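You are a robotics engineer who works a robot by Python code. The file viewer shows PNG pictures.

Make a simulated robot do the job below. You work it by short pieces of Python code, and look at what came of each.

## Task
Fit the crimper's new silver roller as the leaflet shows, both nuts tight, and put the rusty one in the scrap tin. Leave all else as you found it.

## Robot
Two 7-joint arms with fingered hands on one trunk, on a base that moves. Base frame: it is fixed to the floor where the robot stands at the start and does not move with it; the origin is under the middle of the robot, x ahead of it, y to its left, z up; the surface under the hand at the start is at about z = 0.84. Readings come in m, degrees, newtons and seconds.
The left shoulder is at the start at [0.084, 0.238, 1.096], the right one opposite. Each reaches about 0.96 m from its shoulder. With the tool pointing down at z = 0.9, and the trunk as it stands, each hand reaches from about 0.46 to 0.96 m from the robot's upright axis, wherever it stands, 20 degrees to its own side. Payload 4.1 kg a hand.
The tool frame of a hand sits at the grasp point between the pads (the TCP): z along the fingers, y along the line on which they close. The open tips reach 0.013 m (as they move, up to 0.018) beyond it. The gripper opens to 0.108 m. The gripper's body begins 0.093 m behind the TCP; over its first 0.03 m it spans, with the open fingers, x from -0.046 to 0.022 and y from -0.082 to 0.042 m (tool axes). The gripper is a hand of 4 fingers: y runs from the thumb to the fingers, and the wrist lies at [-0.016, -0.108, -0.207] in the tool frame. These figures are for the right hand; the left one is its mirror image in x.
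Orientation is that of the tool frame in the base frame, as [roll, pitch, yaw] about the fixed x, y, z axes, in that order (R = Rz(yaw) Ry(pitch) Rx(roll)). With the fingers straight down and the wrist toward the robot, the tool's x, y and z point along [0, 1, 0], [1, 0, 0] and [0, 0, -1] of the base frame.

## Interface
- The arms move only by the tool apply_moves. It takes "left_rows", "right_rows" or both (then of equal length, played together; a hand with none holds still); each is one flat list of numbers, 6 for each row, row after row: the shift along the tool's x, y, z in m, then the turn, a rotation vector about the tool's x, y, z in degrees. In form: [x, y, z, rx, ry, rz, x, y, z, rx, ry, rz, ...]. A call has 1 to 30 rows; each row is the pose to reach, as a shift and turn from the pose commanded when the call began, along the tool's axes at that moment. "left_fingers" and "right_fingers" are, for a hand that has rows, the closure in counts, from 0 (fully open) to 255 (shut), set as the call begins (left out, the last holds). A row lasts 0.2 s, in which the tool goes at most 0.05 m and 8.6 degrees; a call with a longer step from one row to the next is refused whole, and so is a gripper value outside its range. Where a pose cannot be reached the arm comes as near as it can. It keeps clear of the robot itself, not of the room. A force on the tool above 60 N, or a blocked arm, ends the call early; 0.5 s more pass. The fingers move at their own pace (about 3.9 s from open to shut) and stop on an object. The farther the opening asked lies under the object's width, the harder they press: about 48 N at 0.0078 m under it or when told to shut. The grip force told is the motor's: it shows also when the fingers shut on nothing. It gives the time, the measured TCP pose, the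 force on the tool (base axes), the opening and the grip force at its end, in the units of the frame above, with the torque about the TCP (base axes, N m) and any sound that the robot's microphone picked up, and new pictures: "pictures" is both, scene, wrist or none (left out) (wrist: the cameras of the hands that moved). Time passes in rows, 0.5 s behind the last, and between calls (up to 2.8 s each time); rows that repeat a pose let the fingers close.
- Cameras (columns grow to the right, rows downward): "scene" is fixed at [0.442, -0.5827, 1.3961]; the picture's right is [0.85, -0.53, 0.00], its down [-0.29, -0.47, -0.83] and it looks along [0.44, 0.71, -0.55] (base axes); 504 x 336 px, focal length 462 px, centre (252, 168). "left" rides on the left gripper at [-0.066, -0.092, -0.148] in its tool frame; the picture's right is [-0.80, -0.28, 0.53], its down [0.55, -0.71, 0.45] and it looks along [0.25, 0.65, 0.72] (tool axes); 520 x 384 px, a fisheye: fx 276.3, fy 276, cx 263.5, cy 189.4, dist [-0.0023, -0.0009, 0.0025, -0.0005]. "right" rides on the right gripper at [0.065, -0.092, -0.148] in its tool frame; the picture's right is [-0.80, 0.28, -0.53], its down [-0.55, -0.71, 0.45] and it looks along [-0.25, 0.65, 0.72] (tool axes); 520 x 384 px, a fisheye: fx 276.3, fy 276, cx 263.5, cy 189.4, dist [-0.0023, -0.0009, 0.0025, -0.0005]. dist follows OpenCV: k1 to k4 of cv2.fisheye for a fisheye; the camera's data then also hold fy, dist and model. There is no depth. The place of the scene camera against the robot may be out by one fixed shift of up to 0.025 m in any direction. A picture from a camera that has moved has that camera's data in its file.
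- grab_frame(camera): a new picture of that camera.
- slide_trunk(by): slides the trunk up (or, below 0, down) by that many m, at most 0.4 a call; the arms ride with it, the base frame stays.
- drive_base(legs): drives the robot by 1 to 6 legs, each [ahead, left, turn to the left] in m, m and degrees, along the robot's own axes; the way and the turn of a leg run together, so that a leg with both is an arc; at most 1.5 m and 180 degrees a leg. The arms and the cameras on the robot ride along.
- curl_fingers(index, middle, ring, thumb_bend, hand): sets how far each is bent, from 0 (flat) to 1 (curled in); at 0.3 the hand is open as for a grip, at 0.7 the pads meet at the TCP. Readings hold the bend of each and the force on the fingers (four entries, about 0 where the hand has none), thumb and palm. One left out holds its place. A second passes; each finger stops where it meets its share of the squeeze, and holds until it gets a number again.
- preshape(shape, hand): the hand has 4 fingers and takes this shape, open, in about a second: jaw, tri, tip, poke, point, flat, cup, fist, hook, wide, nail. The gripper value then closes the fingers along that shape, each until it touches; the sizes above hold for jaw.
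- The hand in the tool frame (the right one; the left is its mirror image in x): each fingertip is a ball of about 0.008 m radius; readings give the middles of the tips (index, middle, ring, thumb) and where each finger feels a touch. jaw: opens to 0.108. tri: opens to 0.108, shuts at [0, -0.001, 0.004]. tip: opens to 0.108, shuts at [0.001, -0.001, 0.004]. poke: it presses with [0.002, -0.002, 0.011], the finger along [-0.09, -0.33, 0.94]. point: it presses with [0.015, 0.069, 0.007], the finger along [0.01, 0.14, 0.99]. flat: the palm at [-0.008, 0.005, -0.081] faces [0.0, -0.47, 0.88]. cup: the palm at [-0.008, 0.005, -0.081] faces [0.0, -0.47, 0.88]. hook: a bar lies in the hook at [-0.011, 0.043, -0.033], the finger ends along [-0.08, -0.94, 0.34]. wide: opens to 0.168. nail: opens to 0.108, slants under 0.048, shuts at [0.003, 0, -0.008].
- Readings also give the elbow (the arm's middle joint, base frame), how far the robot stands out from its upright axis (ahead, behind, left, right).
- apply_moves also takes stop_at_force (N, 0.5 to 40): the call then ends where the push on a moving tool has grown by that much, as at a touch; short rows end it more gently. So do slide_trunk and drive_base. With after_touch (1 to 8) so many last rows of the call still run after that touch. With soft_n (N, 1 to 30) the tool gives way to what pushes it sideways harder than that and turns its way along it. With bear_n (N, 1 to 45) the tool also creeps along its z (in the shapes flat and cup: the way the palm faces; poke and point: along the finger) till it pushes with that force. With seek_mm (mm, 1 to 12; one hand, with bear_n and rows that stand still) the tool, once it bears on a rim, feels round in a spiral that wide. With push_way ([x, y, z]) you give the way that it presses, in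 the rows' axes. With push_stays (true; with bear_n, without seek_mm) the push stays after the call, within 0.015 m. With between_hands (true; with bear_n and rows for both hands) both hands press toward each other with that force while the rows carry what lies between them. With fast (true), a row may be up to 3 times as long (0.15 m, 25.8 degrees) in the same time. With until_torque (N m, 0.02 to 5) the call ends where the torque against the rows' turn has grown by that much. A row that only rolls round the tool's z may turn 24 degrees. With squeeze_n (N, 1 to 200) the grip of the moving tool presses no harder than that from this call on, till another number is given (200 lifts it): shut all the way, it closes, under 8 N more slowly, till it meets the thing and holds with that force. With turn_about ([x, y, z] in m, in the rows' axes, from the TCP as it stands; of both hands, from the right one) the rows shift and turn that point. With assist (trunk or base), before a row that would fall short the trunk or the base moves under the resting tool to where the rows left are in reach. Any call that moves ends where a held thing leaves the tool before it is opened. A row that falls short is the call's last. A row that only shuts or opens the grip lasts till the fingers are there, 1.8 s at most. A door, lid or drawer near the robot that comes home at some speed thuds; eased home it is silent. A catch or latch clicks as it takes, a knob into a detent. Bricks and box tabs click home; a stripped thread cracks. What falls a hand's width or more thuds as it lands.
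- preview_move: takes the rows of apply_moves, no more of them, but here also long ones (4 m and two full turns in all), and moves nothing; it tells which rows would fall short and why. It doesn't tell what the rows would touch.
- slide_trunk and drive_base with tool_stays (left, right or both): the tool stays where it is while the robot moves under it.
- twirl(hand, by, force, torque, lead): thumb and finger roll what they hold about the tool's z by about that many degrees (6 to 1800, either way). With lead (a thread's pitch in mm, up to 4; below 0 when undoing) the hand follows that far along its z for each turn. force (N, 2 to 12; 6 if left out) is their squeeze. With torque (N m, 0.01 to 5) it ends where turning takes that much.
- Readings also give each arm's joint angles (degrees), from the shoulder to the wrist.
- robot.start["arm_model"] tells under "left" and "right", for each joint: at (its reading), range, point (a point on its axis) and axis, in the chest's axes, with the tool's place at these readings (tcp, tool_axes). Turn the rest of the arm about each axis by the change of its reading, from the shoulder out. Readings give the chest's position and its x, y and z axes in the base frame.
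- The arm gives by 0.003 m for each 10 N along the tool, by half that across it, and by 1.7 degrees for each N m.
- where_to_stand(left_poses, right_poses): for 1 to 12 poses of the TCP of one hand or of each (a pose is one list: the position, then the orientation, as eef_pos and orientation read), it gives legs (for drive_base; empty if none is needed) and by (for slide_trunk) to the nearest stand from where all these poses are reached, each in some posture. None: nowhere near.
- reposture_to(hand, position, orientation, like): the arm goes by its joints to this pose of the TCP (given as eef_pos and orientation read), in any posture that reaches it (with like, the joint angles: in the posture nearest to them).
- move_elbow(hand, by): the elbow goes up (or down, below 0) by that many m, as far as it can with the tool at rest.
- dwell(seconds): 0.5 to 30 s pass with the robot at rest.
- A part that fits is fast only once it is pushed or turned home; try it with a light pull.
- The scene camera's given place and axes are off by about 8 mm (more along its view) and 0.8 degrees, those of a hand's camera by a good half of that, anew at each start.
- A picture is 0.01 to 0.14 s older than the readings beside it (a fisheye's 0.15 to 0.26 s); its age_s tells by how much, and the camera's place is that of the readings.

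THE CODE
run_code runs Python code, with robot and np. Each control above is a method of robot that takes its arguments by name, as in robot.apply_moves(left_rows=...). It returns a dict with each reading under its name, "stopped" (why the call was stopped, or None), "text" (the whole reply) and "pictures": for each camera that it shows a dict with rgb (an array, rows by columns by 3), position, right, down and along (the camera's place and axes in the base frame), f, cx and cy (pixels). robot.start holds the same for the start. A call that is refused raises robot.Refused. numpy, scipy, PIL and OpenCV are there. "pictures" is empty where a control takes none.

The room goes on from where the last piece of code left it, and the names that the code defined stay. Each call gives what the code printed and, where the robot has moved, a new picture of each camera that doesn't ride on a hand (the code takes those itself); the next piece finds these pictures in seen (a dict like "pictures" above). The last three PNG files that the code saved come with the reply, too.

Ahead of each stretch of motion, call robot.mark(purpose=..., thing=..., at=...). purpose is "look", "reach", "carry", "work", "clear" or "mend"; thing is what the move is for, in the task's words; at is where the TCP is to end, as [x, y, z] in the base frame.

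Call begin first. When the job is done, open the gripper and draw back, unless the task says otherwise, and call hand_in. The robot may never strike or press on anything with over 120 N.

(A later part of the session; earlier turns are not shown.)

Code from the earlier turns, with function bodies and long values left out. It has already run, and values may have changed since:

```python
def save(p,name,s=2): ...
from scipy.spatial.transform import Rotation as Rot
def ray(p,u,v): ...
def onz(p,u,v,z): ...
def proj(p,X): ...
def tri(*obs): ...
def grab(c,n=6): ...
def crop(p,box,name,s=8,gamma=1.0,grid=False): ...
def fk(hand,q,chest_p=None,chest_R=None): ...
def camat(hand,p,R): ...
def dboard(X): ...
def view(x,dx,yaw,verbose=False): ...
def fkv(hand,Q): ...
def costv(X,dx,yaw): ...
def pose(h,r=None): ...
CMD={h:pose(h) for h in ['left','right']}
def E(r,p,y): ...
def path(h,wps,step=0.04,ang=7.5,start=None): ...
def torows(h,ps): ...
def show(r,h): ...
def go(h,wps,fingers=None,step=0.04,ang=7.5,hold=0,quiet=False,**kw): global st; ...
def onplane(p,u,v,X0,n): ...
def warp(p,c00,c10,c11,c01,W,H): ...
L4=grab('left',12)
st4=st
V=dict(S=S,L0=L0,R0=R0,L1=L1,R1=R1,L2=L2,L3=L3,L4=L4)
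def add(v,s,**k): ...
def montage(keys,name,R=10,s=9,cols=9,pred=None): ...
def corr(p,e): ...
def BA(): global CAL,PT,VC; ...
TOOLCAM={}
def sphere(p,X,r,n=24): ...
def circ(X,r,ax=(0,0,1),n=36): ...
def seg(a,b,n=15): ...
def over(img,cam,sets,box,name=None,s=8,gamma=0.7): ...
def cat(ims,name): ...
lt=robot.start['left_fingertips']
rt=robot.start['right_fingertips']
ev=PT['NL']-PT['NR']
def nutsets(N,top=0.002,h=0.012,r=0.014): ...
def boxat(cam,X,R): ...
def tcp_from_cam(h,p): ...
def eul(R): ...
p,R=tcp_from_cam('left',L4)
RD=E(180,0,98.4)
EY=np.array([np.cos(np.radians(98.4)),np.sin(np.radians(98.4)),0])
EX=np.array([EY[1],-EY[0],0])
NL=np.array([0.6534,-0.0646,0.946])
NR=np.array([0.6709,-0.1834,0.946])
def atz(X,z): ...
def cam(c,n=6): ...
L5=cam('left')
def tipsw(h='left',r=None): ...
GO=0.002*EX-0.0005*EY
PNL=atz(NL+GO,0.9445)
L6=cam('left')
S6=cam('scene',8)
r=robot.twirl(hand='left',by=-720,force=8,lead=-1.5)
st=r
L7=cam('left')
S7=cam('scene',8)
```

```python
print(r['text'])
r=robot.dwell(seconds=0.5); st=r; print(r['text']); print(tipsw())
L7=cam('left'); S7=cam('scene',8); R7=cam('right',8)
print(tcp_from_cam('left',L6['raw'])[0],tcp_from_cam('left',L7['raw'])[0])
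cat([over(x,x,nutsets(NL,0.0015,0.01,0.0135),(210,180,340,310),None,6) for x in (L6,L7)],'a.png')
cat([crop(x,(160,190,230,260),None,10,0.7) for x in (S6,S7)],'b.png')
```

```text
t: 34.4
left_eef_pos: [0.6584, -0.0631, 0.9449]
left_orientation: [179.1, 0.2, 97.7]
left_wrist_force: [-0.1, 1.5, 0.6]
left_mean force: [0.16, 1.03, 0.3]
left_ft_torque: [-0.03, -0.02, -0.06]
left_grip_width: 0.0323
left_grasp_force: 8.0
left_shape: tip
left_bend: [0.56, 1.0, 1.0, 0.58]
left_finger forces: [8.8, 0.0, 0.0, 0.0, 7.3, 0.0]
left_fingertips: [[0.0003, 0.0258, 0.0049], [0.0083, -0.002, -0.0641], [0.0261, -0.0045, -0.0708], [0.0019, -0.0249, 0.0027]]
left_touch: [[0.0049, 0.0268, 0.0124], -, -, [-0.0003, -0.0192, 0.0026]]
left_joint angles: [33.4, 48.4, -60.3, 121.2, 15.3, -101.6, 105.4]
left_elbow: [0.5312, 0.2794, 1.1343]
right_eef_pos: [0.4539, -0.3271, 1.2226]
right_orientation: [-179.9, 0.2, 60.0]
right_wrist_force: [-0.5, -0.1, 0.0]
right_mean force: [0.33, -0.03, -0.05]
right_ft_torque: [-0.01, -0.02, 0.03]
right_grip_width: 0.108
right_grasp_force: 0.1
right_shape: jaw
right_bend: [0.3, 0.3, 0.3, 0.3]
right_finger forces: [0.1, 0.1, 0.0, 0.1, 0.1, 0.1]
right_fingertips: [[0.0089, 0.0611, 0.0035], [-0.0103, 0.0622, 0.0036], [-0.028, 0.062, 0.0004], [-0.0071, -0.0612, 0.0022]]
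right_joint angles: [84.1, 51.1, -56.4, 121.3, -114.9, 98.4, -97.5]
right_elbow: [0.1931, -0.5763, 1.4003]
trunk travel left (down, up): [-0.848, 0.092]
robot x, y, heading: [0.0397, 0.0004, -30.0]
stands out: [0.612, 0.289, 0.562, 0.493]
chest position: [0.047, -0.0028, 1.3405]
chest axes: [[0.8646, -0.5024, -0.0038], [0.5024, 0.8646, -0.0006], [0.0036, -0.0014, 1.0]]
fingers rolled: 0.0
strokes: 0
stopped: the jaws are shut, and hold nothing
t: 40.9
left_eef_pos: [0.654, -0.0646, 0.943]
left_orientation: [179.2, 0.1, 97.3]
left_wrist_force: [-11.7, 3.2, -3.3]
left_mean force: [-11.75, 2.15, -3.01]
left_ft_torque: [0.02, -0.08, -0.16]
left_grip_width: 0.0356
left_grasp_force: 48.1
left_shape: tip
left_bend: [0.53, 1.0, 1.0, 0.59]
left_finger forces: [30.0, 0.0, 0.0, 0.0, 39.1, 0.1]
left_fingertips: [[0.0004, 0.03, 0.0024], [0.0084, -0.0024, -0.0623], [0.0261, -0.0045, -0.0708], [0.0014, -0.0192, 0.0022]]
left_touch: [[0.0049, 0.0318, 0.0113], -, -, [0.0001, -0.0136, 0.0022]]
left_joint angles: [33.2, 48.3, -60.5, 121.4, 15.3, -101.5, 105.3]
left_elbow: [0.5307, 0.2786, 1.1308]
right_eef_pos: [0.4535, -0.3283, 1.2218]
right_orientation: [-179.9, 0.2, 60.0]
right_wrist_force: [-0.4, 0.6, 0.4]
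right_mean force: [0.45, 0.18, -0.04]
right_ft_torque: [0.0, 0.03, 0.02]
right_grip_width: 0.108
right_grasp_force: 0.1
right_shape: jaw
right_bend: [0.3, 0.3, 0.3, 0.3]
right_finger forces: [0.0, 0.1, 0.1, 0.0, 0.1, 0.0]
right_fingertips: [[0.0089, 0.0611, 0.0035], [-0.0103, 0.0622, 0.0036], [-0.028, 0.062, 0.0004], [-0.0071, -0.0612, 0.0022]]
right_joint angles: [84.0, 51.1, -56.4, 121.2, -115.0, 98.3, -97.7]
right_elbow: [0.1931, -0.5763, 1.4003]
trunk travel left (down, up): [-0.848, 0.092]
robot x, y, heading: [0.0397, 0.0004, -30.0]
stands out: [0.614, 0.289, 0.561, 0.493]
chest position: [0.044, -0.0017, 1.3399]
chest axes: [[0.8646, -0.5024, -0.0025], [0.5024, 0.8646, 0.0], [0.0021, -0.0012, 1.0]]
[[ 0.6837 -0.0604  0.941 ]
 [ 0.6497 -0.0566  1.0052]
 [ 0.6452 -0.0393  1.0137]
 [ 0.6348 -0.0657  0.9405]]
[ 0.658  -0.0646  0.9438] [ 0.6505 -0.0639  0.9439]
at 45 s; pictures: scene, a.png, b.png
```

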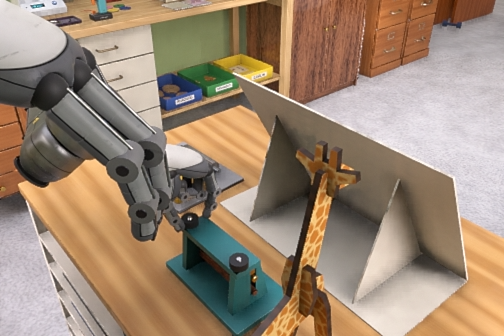

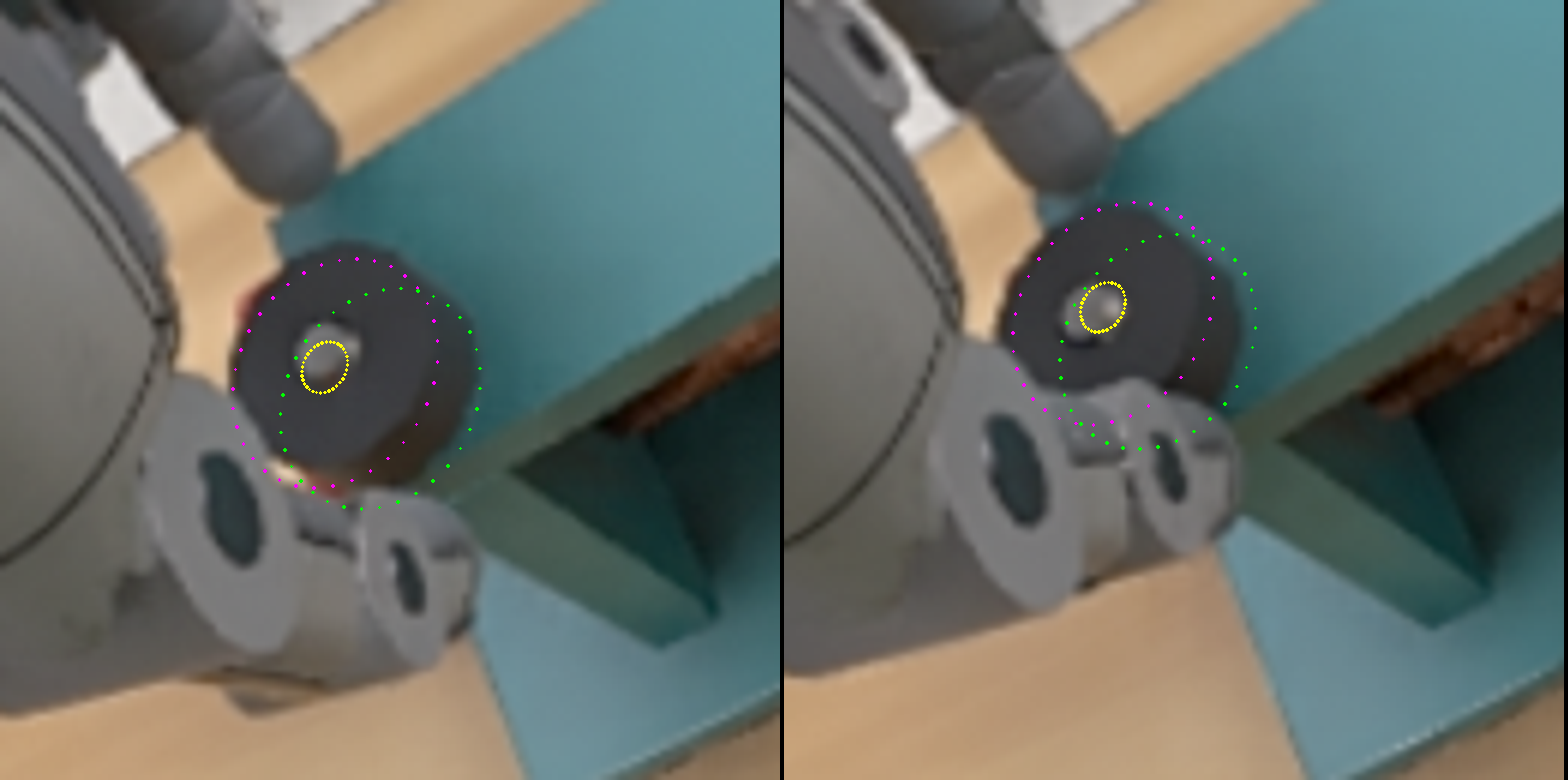

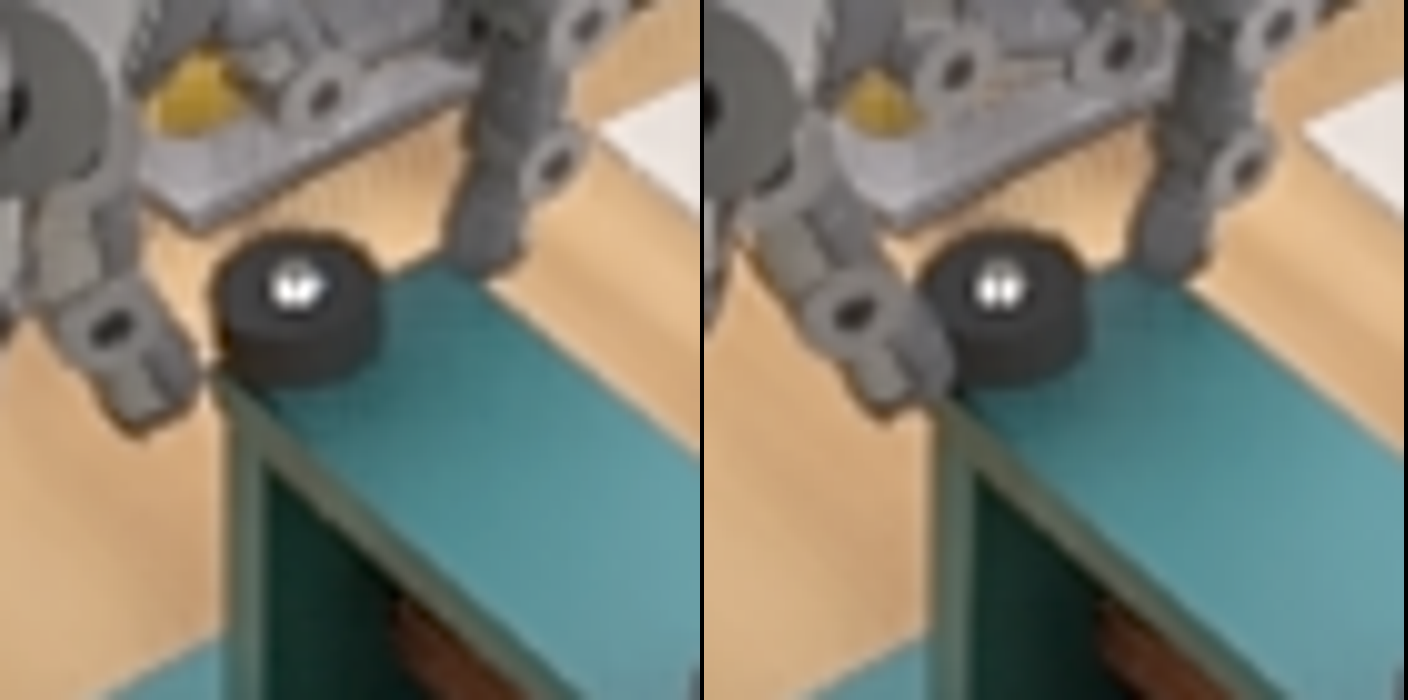

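```python
robot.mark(purpose='mend',thing='left nut',at=[0.655,-0.0648,0.9475])
CMD['left']=(np.array([0.6578,-0.064,0.9442]),RD)
PNL=atz(NL+GO,0.9472)
r=go('left',[(CMD['left'][0],RD),(CMD['left'][0],RD),(PNL,RD)],fingers=160,step=0.002,squeeze_n=8); print(r['left_fingertips'],r.get('left_touch'))
L6=cam('left'); S6=cam('scene',8); print(tcp_from_cam('left',L6['raw'])[0])
cat([over(L6,L6,nutsets(NL,0.0015,0.01,0.0135),(210,180,340,310),None,6),crop(S6,(160,190,230,260),None,10,0.7)],'a.png')
```

```text
t 46.9 stop None pos [0.6549, -0.0666, 0.9476] [179.1, 0.4, 97.5] F [-3.9, -1.3, -2.0] T [0.02, -0.01, 0.05] w 0.0457 g 0.0 ff [0.1, 0.1, 0.0, 0.1, 4.0, 0.0] q [33.4, 48.2, -60.1, 121.9, 15.3, -102.1, 105.3] elb [0.5283, 0.2766, 1.1318]
  >> ["left joints allow a turn about the tool's z of: [100.0, -50.0]"]
[[-0.001, 0.0303, 0.0041], [0.0084, -0.0024, -0.0623], [0.0261, -0.0045, -0.0708], [0.0011, -0.0221, 0.0009]] [None, None, None, [0.0016, -0.0153, 0.0007]]
[ 0.6533 -0.0671  0.9486]
at 47 s; pictures: scene, a.png
```

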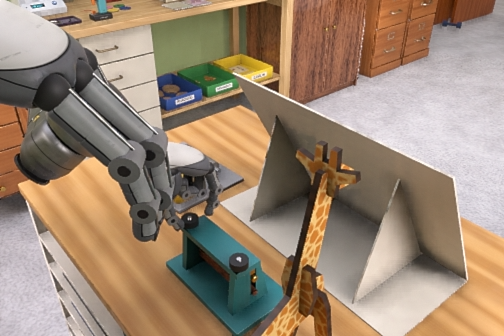

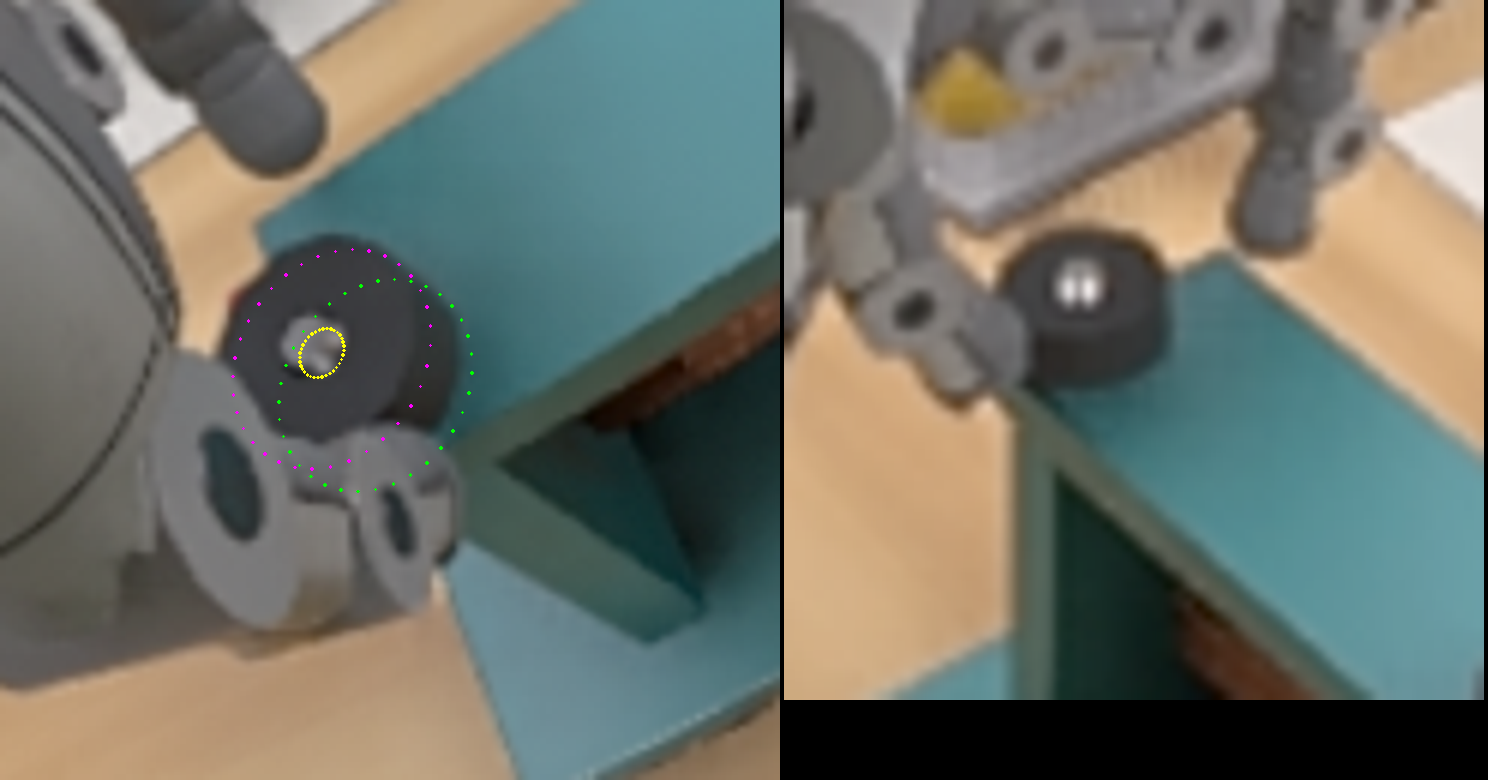

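```python
CMD['left']=(np.array([0.6556,-0.0667,0.9482]),E(179.1,0.4,97.5))
RN=E(179,0,98)
PNL=np.array([0.6542,-0.0646,0.9466])
robot.mark(purpose='work',thing='left nut',at=list(PNL))
r=go('left',[(PNL,RN)],fingers=255,squeeze_n=8,hold=4); print(r['left_fingertips'],r.get('left_touch'))
tc_=r.get('left_touch')
if tc_ and tc_[0] is not None and tc_[0][2]<0.009 and r['left_grip_width']>0.02:
    r=robot.twirl(hand='left',by=-720,force=8,lead=-1.5); st=r; show(r,'left'); print(r['left_fingertips'],r.get('left_touch'))
L7=cam('left'); S7=cam('scene',8)
cat([over(L7,L7,nutsets(NL,-0.0005,0.01,0.0135),(210,180,340,310),None,6),crop(S7,(160,190,230,260),None,10,0.7)],'a.png')
```

```text
t 48.4 stop None pos [0.654, -0.0634, 0.9464] [178.9, 0.1, 98.0] F [2.0, 0.7, 0.5] T [0.0, 0.02, 0.01] w 0.0271 g 7.3 ff [4.1, 0.0, 0.0, 0.0, 1.7, 0.0] q [33.3, 48.1, -60.2, 121.8, 14.9, -102.7, 105.5] elb [0.5328, 0.2738, 1.131]
  >> ["left joints allow a turn about the tool's z of: [100.0, -50.0]"]
[[-0.0016, 0.0167, 0.0043], [0.0083, -0.0042, -0.052], [0.0263, -0.0081, -0.0621], [0.0012, -0.0233, 0.0011]] [[-0.001, 0.012, 0.0039], None, None, [-0.0012, -0.0162, 0.0033]]
t 116.3 stop None pos [0.6531, -0.0641, 0.9484] [179.0, 0.2, 127.5] F [0.0, -0.2, 0.6] T [-0.02, 0.0, -0.05] w 0.032 g 0.0 ff [0.0, 0.0, 0.0, 0.1, 0.0, 0.0] q [47.7, 47.2, -72.1, 118.2, 36.3, -115.6, 142.8] elb [0.5744, 0.2207, 1.1769]
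  >> ['fingers rolled: -450.0', 'strokes: 8']
[[0.0002, 0.0253, 0.0054], [0.0083, -0.0042, -0.052], [0.0264, -0.007, -0.0606], [0.0025, -0.0258, 0.0025]] None
at 116 s; pictures: scene, a.png
```

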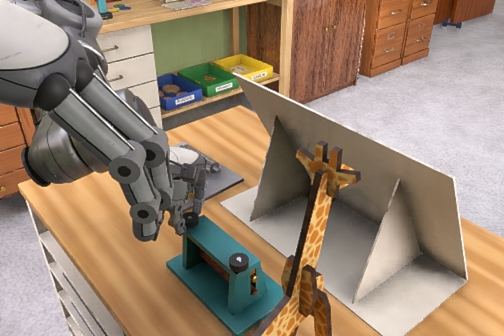

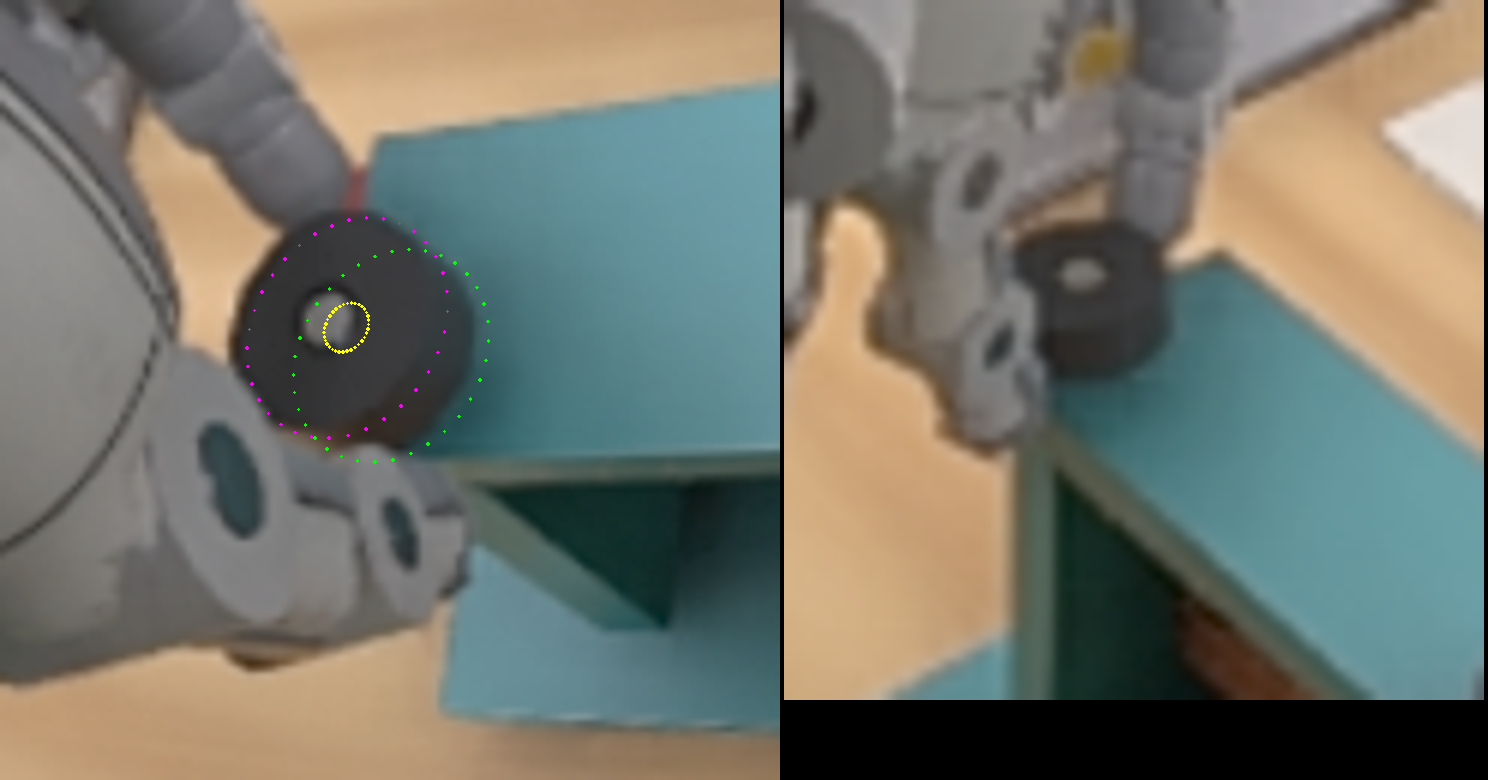

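```python
import time
CMD['left']=pose('left')
def at_nut(N,yaw,z,roll=179.5):
    R=E(roll,0,yaw); p=atz(N,z)-R@np.array([0.0,-0.001,0]); return (p,R)
r=go('left',[at_nut(NL,75,0.9480)],fingers=165,ang=8.4)
t0=time.time()
r=robot.twirl(hand='left',by=-1800,force=8,lead=-1.5); st=r; show(r,'left'); print(r['left_fingertips'],r.get('left_touch'),time.time()-t0)
L7=cam('left'); S8=cam('scene',8)
cat([over(L7,L7,nutsets(NL,-0.0005,0.01,0.0135),(210,180,340,310),None,6),crop(S8,(160,190,230,260),None,10,0.7)],'a.png')
```

```text
t 118.2 stop None pos [0.6532, -0.0634, 0.9469] [179.4, -0.3, 74.9] F [-0.1, -0.2, -0.6] T [-0.03, -0.01, 0.02] w 0.0352 g 0.0 ff [0.1, 0.1, 0.1, 0.1, 0.0, 0.0] q [49.3, 63.3, -84.0, 125.7, 18.0, -76.7, 104.8] elb [0.575, 0.3059, 1.2449]
  >> ["left joints allow a turn about the tool's z of: [90.0, -80.0]"]
t 196.0 stop None pos [0.6527, -0.0638, 0.9512] [179.5, -0.3, 134.6] F [-1.1, -0.5, -0.5] T [0.01, 0.02, -0.01] w 0.1037 g 0.0 ff [0.1, 0.0, 0.0, 0.1, 0.1, 0.0] q [52.7, 47.8, -75.5, 117.1, 45.3, -115.5, 152.2] elb [0.5884, 0.2117, 1.2031]
  >> ['fingers rolled: -540.0', 'strokes: 6']
[[-0.0004, 0.0596, 0.0048], [0.0096, -0.0043, -0.0509], [0.0271, -0.0079, -0.0595], [0.007, -0.0601, 0.0013]] None 116.96443271636963
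at 196 s; pictures: scene, a.png
```

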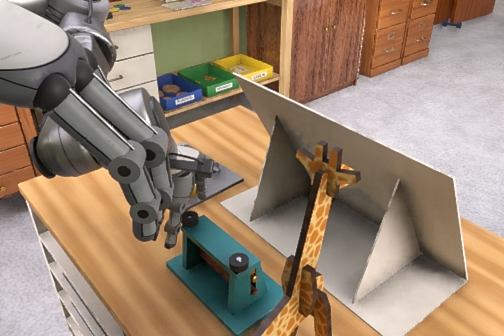

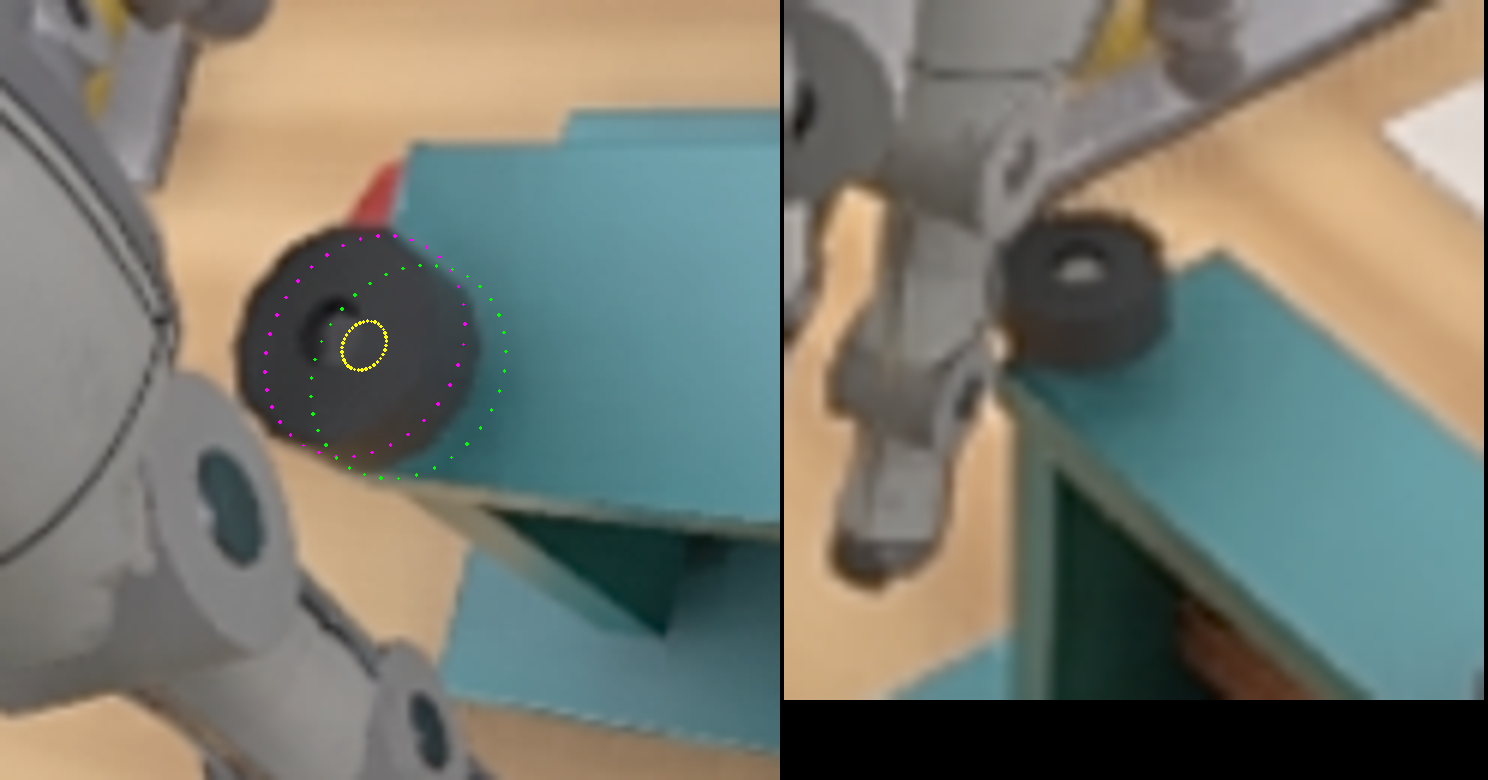

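```python
CMD['left']=pose('left')
NLc=np.array([0.6530,-0.0640,0])
def D(yaw): return E(180,0,yaw)
ps=path('left',[(atz(NLc,0.949),D(125)),(atz(NLc,0.949),D(5)),(atz(NLc,0.949),D(125))])
print(robot.preview_move(left_rows=torows('left',ps[::2]))['text'])
def roll(h,deg,dz=0,fingers=None,wait=1,hold=0,per=20,**kw):
    global st
    n=max(1,int(np.ceil(abs(deg)/per))); rows=[0.]*6*wait
    for i in list(range(1,n+1))+[n]*hold: rows+=[0,0,-dz*i/n,0,0,-deg*i/n]
    a={h+'_rows':rows}
    if fingers is not None: a[h+'_fingers']=fingers
    r=robot.apply_moves(**a,**kw); st=r
    p,R=CMD[h]
    if r['stopped'] or 'bear_n' in kw: CMD[h]=pose(h,r)
    else: CMD[h]=(p+R@[0,0,-dz],R@Rot.from_euler('z',-deg,degrees=True).as_matrix())
    return r
def brief(r,h='left'):
    print(r['t'],r['stopped'],r[h+'_eef_pos'],r[h+'_orientation'],'F',r.get(h+'_mean force',r[h+'_wrist_force']),'T',r[h+'_ft_torque'],'w',r[h+'_grip_width'],'ff',[r[h+'_finger forces'][i] for i in (0,1,2,4)],'touch',[t for t in (r.get(h+'_touch') or []) if t])
r=go('left',[(atz(NLc,0.949),D(5))],fingers=165,ang=8.5,squeeze_n=10)
r=roll('left',120,dz=0.0015,fingers=255,hold=2); brief(r)
```

```text
every row is in reach
left fingertips at the last pose, as now bent (base frame): [[0.706, -0.036, 0.945], [0.645, -0.056, 0.999], [0.634, -0.043, 1.008], [0.597, -0.085, 0.946]]
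t 200.3 stop None pos [0.6546, -0.0635, 0.948] [179.9, -0.1, 5.1] F [-0.8, -0.5, 0.0] T [-0.04, -0.03, -0.02] w 0.0395 g 0.0 ff [0.0, 0.0, 0.0, 0.0, 0.0, 0.1] q [77.3, 72.4, -118.5, 115.0, 31.8, -8.6, 47.3] elb [0.5942, 0.3026, 1.3757]
  >> ["left joints allow a turn about the tool's z of: [360.0, -150.0]"]
203.6 None [0.6534, -0.0648, 0.9479] [-180.0, 0.0, 124.9] F [-0.38, 2.6, -2.06] T [0.02, -0.06, -0.01] w 0.0221 ff [9.5, 0.0, 0.0, 8.6] touch [[0.0002, 0.0129, 0.0042], [0.0008, -0.014, 0.0034]]
at 204 s; pictures: scene
```

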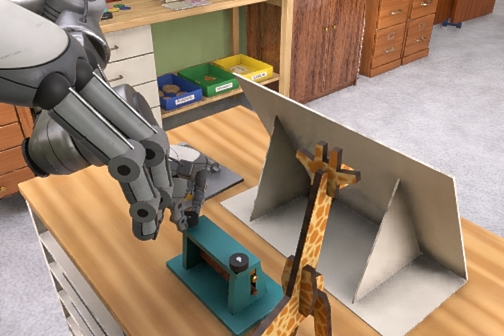

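```python
NSTROKE={'L':1}
def undo(key,n,first_extra=0.0,deg=120):
    for i in range(n):
        r=roll('left',-deg,dz=-0.0015+0.0015*deg/360+(first_extra if i==0 else 0),fingers=168)
        if r['stopped']: brief(r); return False
        r=roll('left',deg,dz=0.0015,fingers=255,hold=2); NSTROKE[key]=NSTROKE.get(key,0)+1; brief(r)
        F=np.array(r['left_mean force'])
        if r['stopped'] or np.hypot(F[0],F[1])>7 or r['left_grip_width']<0.018: return False
        if F[2]>-0.9: return True
    return False
print(undo('L',8,0.0015),NSTROKE)
L7=cam('left'); S8=cam('scene',8)
cat([over(L7,L7,nutsets(NL,-0.0005,0.01,0.0135),(210,180,340,310),None,6),crop(S8,(160,190,230,260),None,10,0.7)],'a.png')
```

```text
209.8 None [0.6526, -0.0637, 0.9517] [179.9, 0.2, 125.0] F [-1.41, 1.9, -2.57] T [-0.01, 0.03, -0.04] w 0.0231 ff [8.3, 0.0, 0.0, 9.0] touch [[-0.0008, 0.0128, 0.0043], [0.0012, -0.0142, 0.0034]]
216.8 None [0.6539, -0.0641, 0.9524] [179.7, 0.2, 124.9] F [-0.46, 1.83, 0.16] T [-0.04, -0.02, 0.02] w 0.0225 ff [9.6, 0.0, 0.0, 9.3] touch [[0.0003, 0.0138, 0.0039], [0.0018, -0.0137, 0.0033]]
True {'L': 3}
at 217 s; pictures: scene, a.png
```

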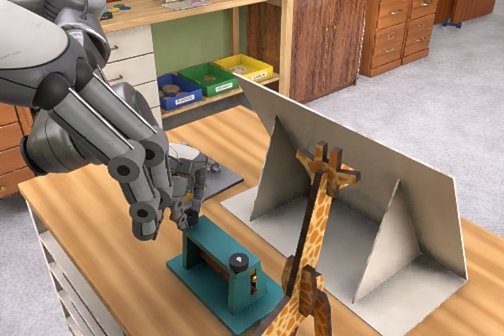

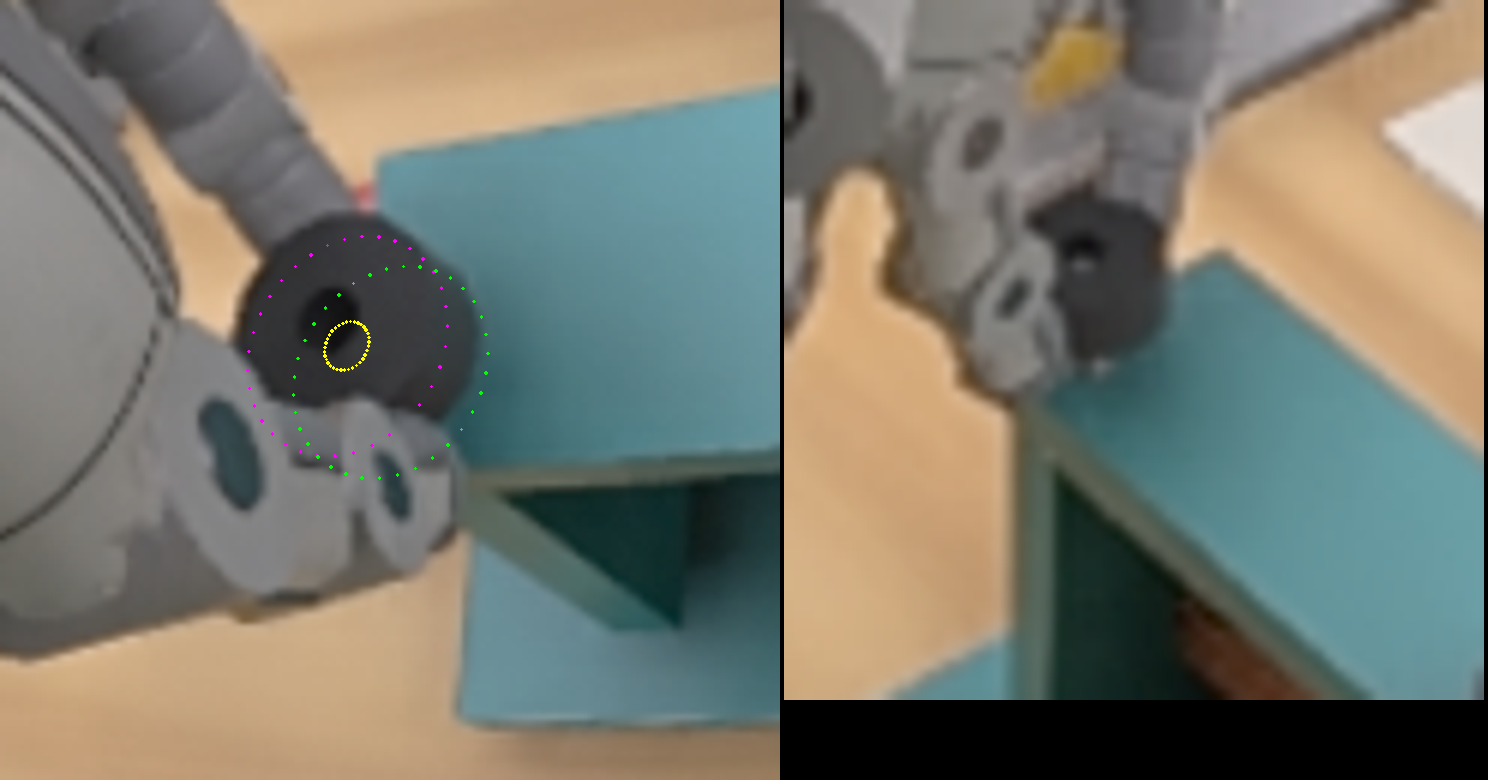

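```python
REF={'nutL_on':(L7,S8,CMD['left'],st)}
robot.mark(purpose='carry',thing='left nut',at=[0.60,0.02,0.852])
p,R=CMD['left']; print(p,eul(R))
r=go('left',[(p+[0,0.0005,0.003],R),(p+[0,0.0005,0.018],R)],step=0.004,stop_at_force=3.5); brief(r)
L8=cam('left'); S9=cam('scene',8); REF['nutL_up']=(L8,S9,CMD['left'],st)
cat([over(L8,L8,[],(210,180,340,310),None,6),crop(S9,(160,190,230,260),None,10,0.7)],'a.png')
```

```text
[ 0.653 -0.064  0.953] [-180.    0.  125.]
t 219.0 stop None pos [0.6551, -0.0636, 0.9702] [179.8, 0.2, 124.8] F [0.3, -0.6, 0.5] T [-0.04, 0.02, 0.0] w 0.0225 g 9.9 ff [9.3, 0.0, 0.1, 0.1, 9.3, 0.0] q [55.9, 52.0, -79.3, 122.2, 43.2, -110.7, 146.4] elb [0.5965, 0.2277, 1.2317]
  >> ["left joints allow a turn about the tool's z of: [140.0, -20.0]"]
219.0 None [0.6551, -0.0636, 0.9702] [179.8, 0.2, 124.8] F [0.3, -0.6, 0.5] T [-0.04, 0.02, 0.0] w 0.0225 ff [9.3, 0.0, 0.1, 9.3] touch [[-0.0007, 0.0129, 0.0043], [0.0009, -0.0141, 0.0032]]
at 219 s; pictures: scene, a.png
```

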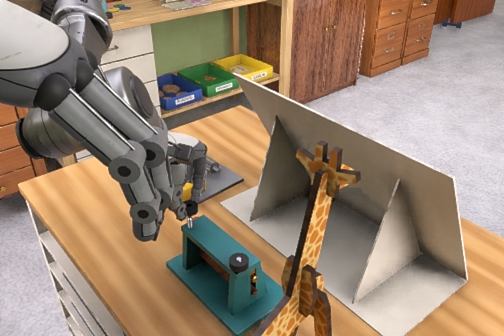

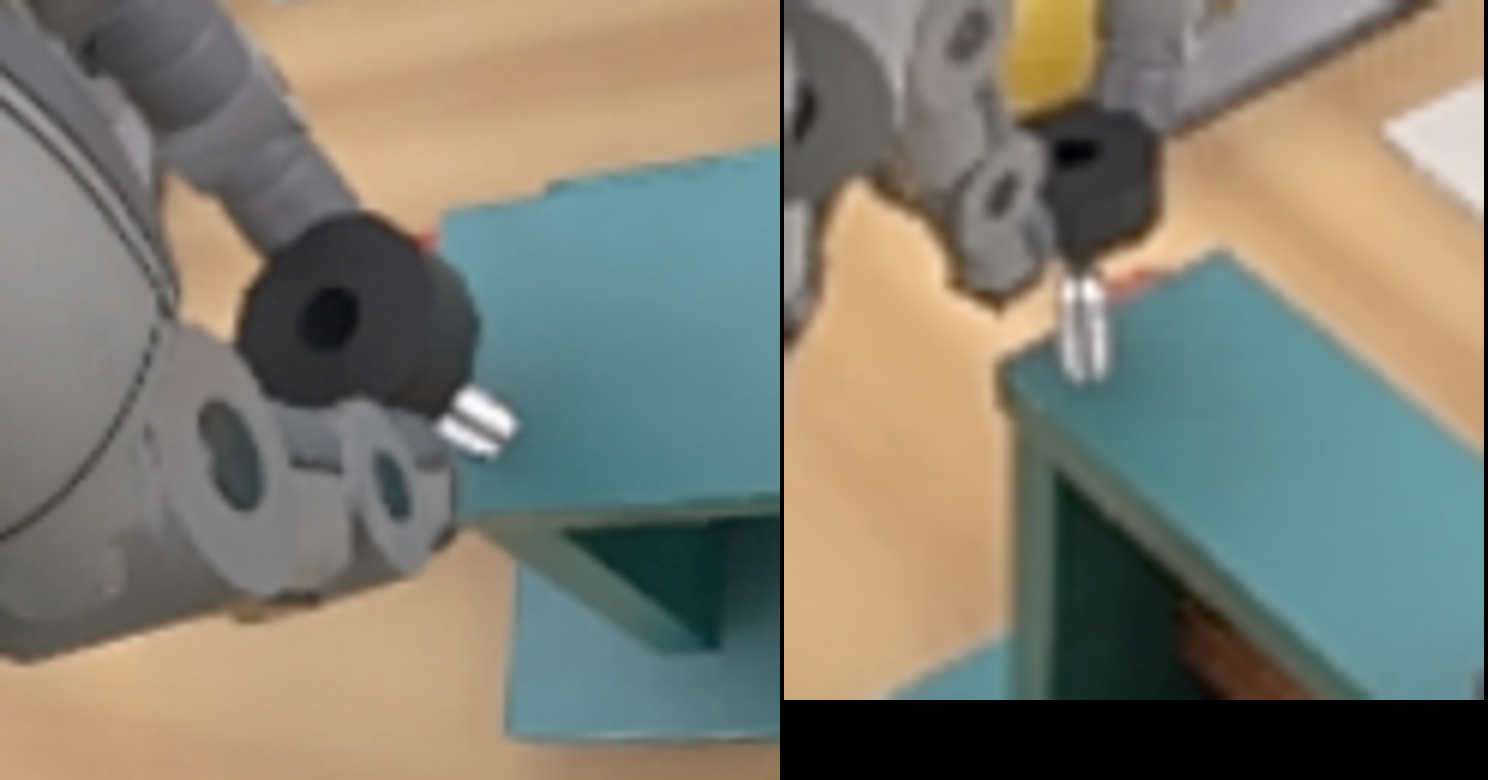

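```python
def pv(h,wps):
    t=robot.preview_move(**{h+'_rows':torows(h,path(h,[w[:2] for w in wps],0.05,15)[-30:])})['text']; ok=t.startswith('every')
    if not ok: print(t)
    return ok
PARK={'L':np.array([0.665,0.030,0])}
wps=[([0.655,-0.045,0.978],D(125)),([0.665,0.022,0.955],D(125)),(atz(PARK['L'],0.868),D(125))]
if pv('left',wps):
    robot.mark(purpose='carry',thing='left nut',at=list(atz(PARK['L'],0.854)))
    go('left',wps,step=0.03)
    r=go('left',[(atz(PARK['L'],0.848),D(125))],step=0.002,stop_at_force=2); brief(r)
L9=cam('left'); S9=cam('scene',8)
cat([over(L9,L9,[],(210,180,340,310),None,6),crop(S9,(140,180,210,250),None,10,0.7)],'a.png'); save(L9,'l.png')
```

```text
t 221.7 stop None pos [0.6663, 0.0315, 0.8665] [179.8, 0.2, 124.8] F [-1.1, -0.3, -0.8] T [-0.04, 0.0, 0.02] w 0.0227 g 10.3 ff [9.0, 0.0, 0.0, 0.0, 9.0, 0.0] q [44.6, 59.0, -85.6, 117.2, 29.3, -95.8, 144.8] elb [0.5657, 0.2998, 1.2059]
  >> ["left joints allow a turn about the tool's z of: [360.0, -40.0]"]
t 224.0 stop stopped in row 9 (left hand): the force on the tool changed by as much as was asked; the commanded pose now lies on the row's line, as far along as the tool got pos [0.6661, 0.0302, 0.8532] [179.8, 0.2, 124.8] F [0.2, 0.4, 1.1] T [-0.02, 0.0, 0.0] w 0.0229 g 9.9 ff [9.9, 0.1, 0.0, 0.0, 9.4, 0.1] q [43.6, 57.8, -85.8, 115.2, 28.1, -94.8, 144.8] elb [0.565, 0.2977, 1.1953]
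  >> ["left joints allow a turn about the tool's z of: [360.0, -40.0]", "stopped in row 9 (left hand): the force on the tool changed by as much as was asked; the commanded pose now lies on the row's line, as far along as the tool got"]
224.0 stopped in row 9 (left hand): the force on the tool changed by as much as was asked; the commanded pose now lies on the row's line, as far along as the tool got [0.6661, 0.0302, 0.8532] [179.8, 0.2, 124.8] F [0.2, 0.4, 1.1] T [-0.02, 0.0, 0.0] w 0.0229 ff [9.9, 0.1, 0.0, 9.4] touch [[0.0, 0.013, 0.0036], [0.0005, -0.0143, 0.0025]]
at 224 s; pictures: scene, a.png, l.png
```

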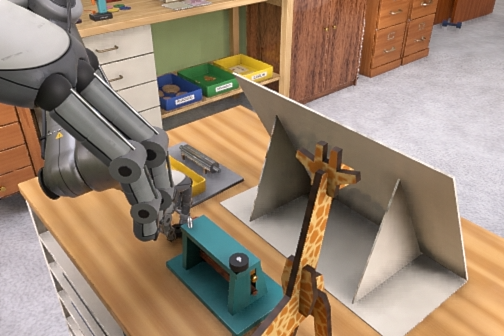

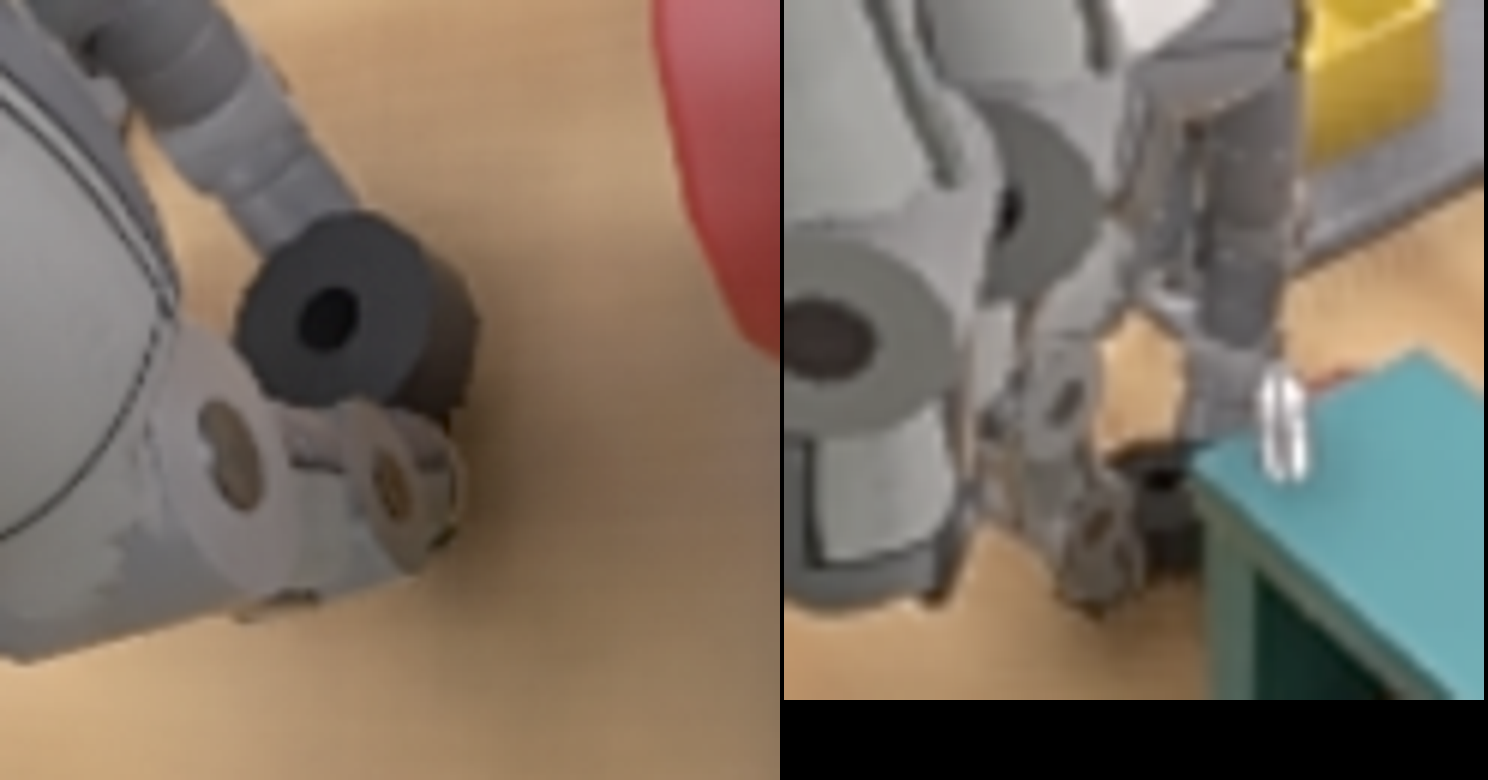

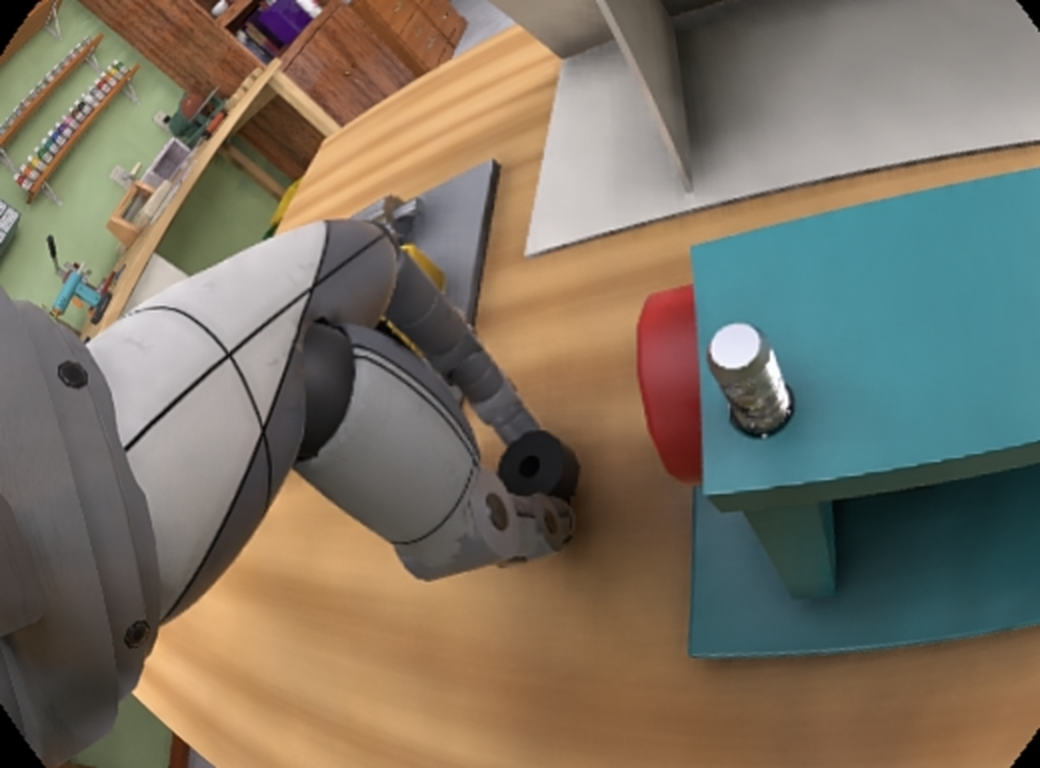

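```python
for n,a,b in [('neck top',(962/3,515/3),(868/2,165/2)),('neck base',(862/3,890/3),(912/2,265/2))]:
    print(n,tri((VC['S'],*a),(VC['L1'],*b)))
PARK['Lpose']=(pose('left')[0],L9)
CMD['left']=(np.array([0.665,0.030,0.8535]),D(125))
NRc=NLc+(NR-NL)*[1,1,0]; print(NRc)
robot.mark(purpose='clear',thing='left nut',at=[0.665,0.03,0.96])
r=roll('left',0,fingers=160,wait=0)
wps=[([0.665,0.028,0.95],D(115),0.03),([0.668,-0.03,0.995],D(70)),([0.67,-0.15,0.995],D(10)),(atz(NRc,0.972),D(-10))]
if pv('left',wps+[(atz(NRc,0.947),D(-10)),(atz(NRc,0.947),D(110))]):
    robot.mark(purpose='reach',thing='right nut',at=list(atz(NRc,0.947)))
    r=go('left',wps,ang=8.4); print(r['left_fingertips'])
L10=cam('left'); S10=cam('scene',8); print(tcp_from_cam('left',L10['raw'])[0])
cat([over(L10,L10,nutsets(atz(NRc,0.948),0.0015,0.01,0.0135),(210,180,340,310),None,6),crop(S10,(200,215,270,285),None,10,0.7)],'a.png')
```

```text
neck top (array([ 0.7054, -0.2861,  1.1301]), [0.008215120947663003, 0.008215120947662661])
neck base (array([ 0.6669, -0.3   ,  0.9844]), [0.000576397664791841, 0.0005763976647916963])
[ 0.6705 -0.1828  0.    ]
t 230.8 stop None pos [0.6728, -0.1819, 0.9718] [179.9, -0.4, -9.8] F [-0.4, 0.3, 0.3] T [0.0, -0.01, 0.01] w 0.0411 g 0.1 ff [0.0, 0.1, 0.0, 0.0, 0.1, 0.1] q [84.6, 56.5, -108.4, 103.8, 100.2, -17.8, -16.8] elb [0.6189, 0.1903, 1.3878]
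  >> ["left joints allow a turn about the tool's z of: [160.0, 0.0]"]
[[0.0005, 0.0279, 0.0038], [0.0098, -0.0041, -0.051], [0.0263, -0.008, -0.0599], [0.0023, -0.0289, 0.0031]]
[ 0.6714 -0.183   0.9714]
at 231 s; pictures: scene, a.png
```

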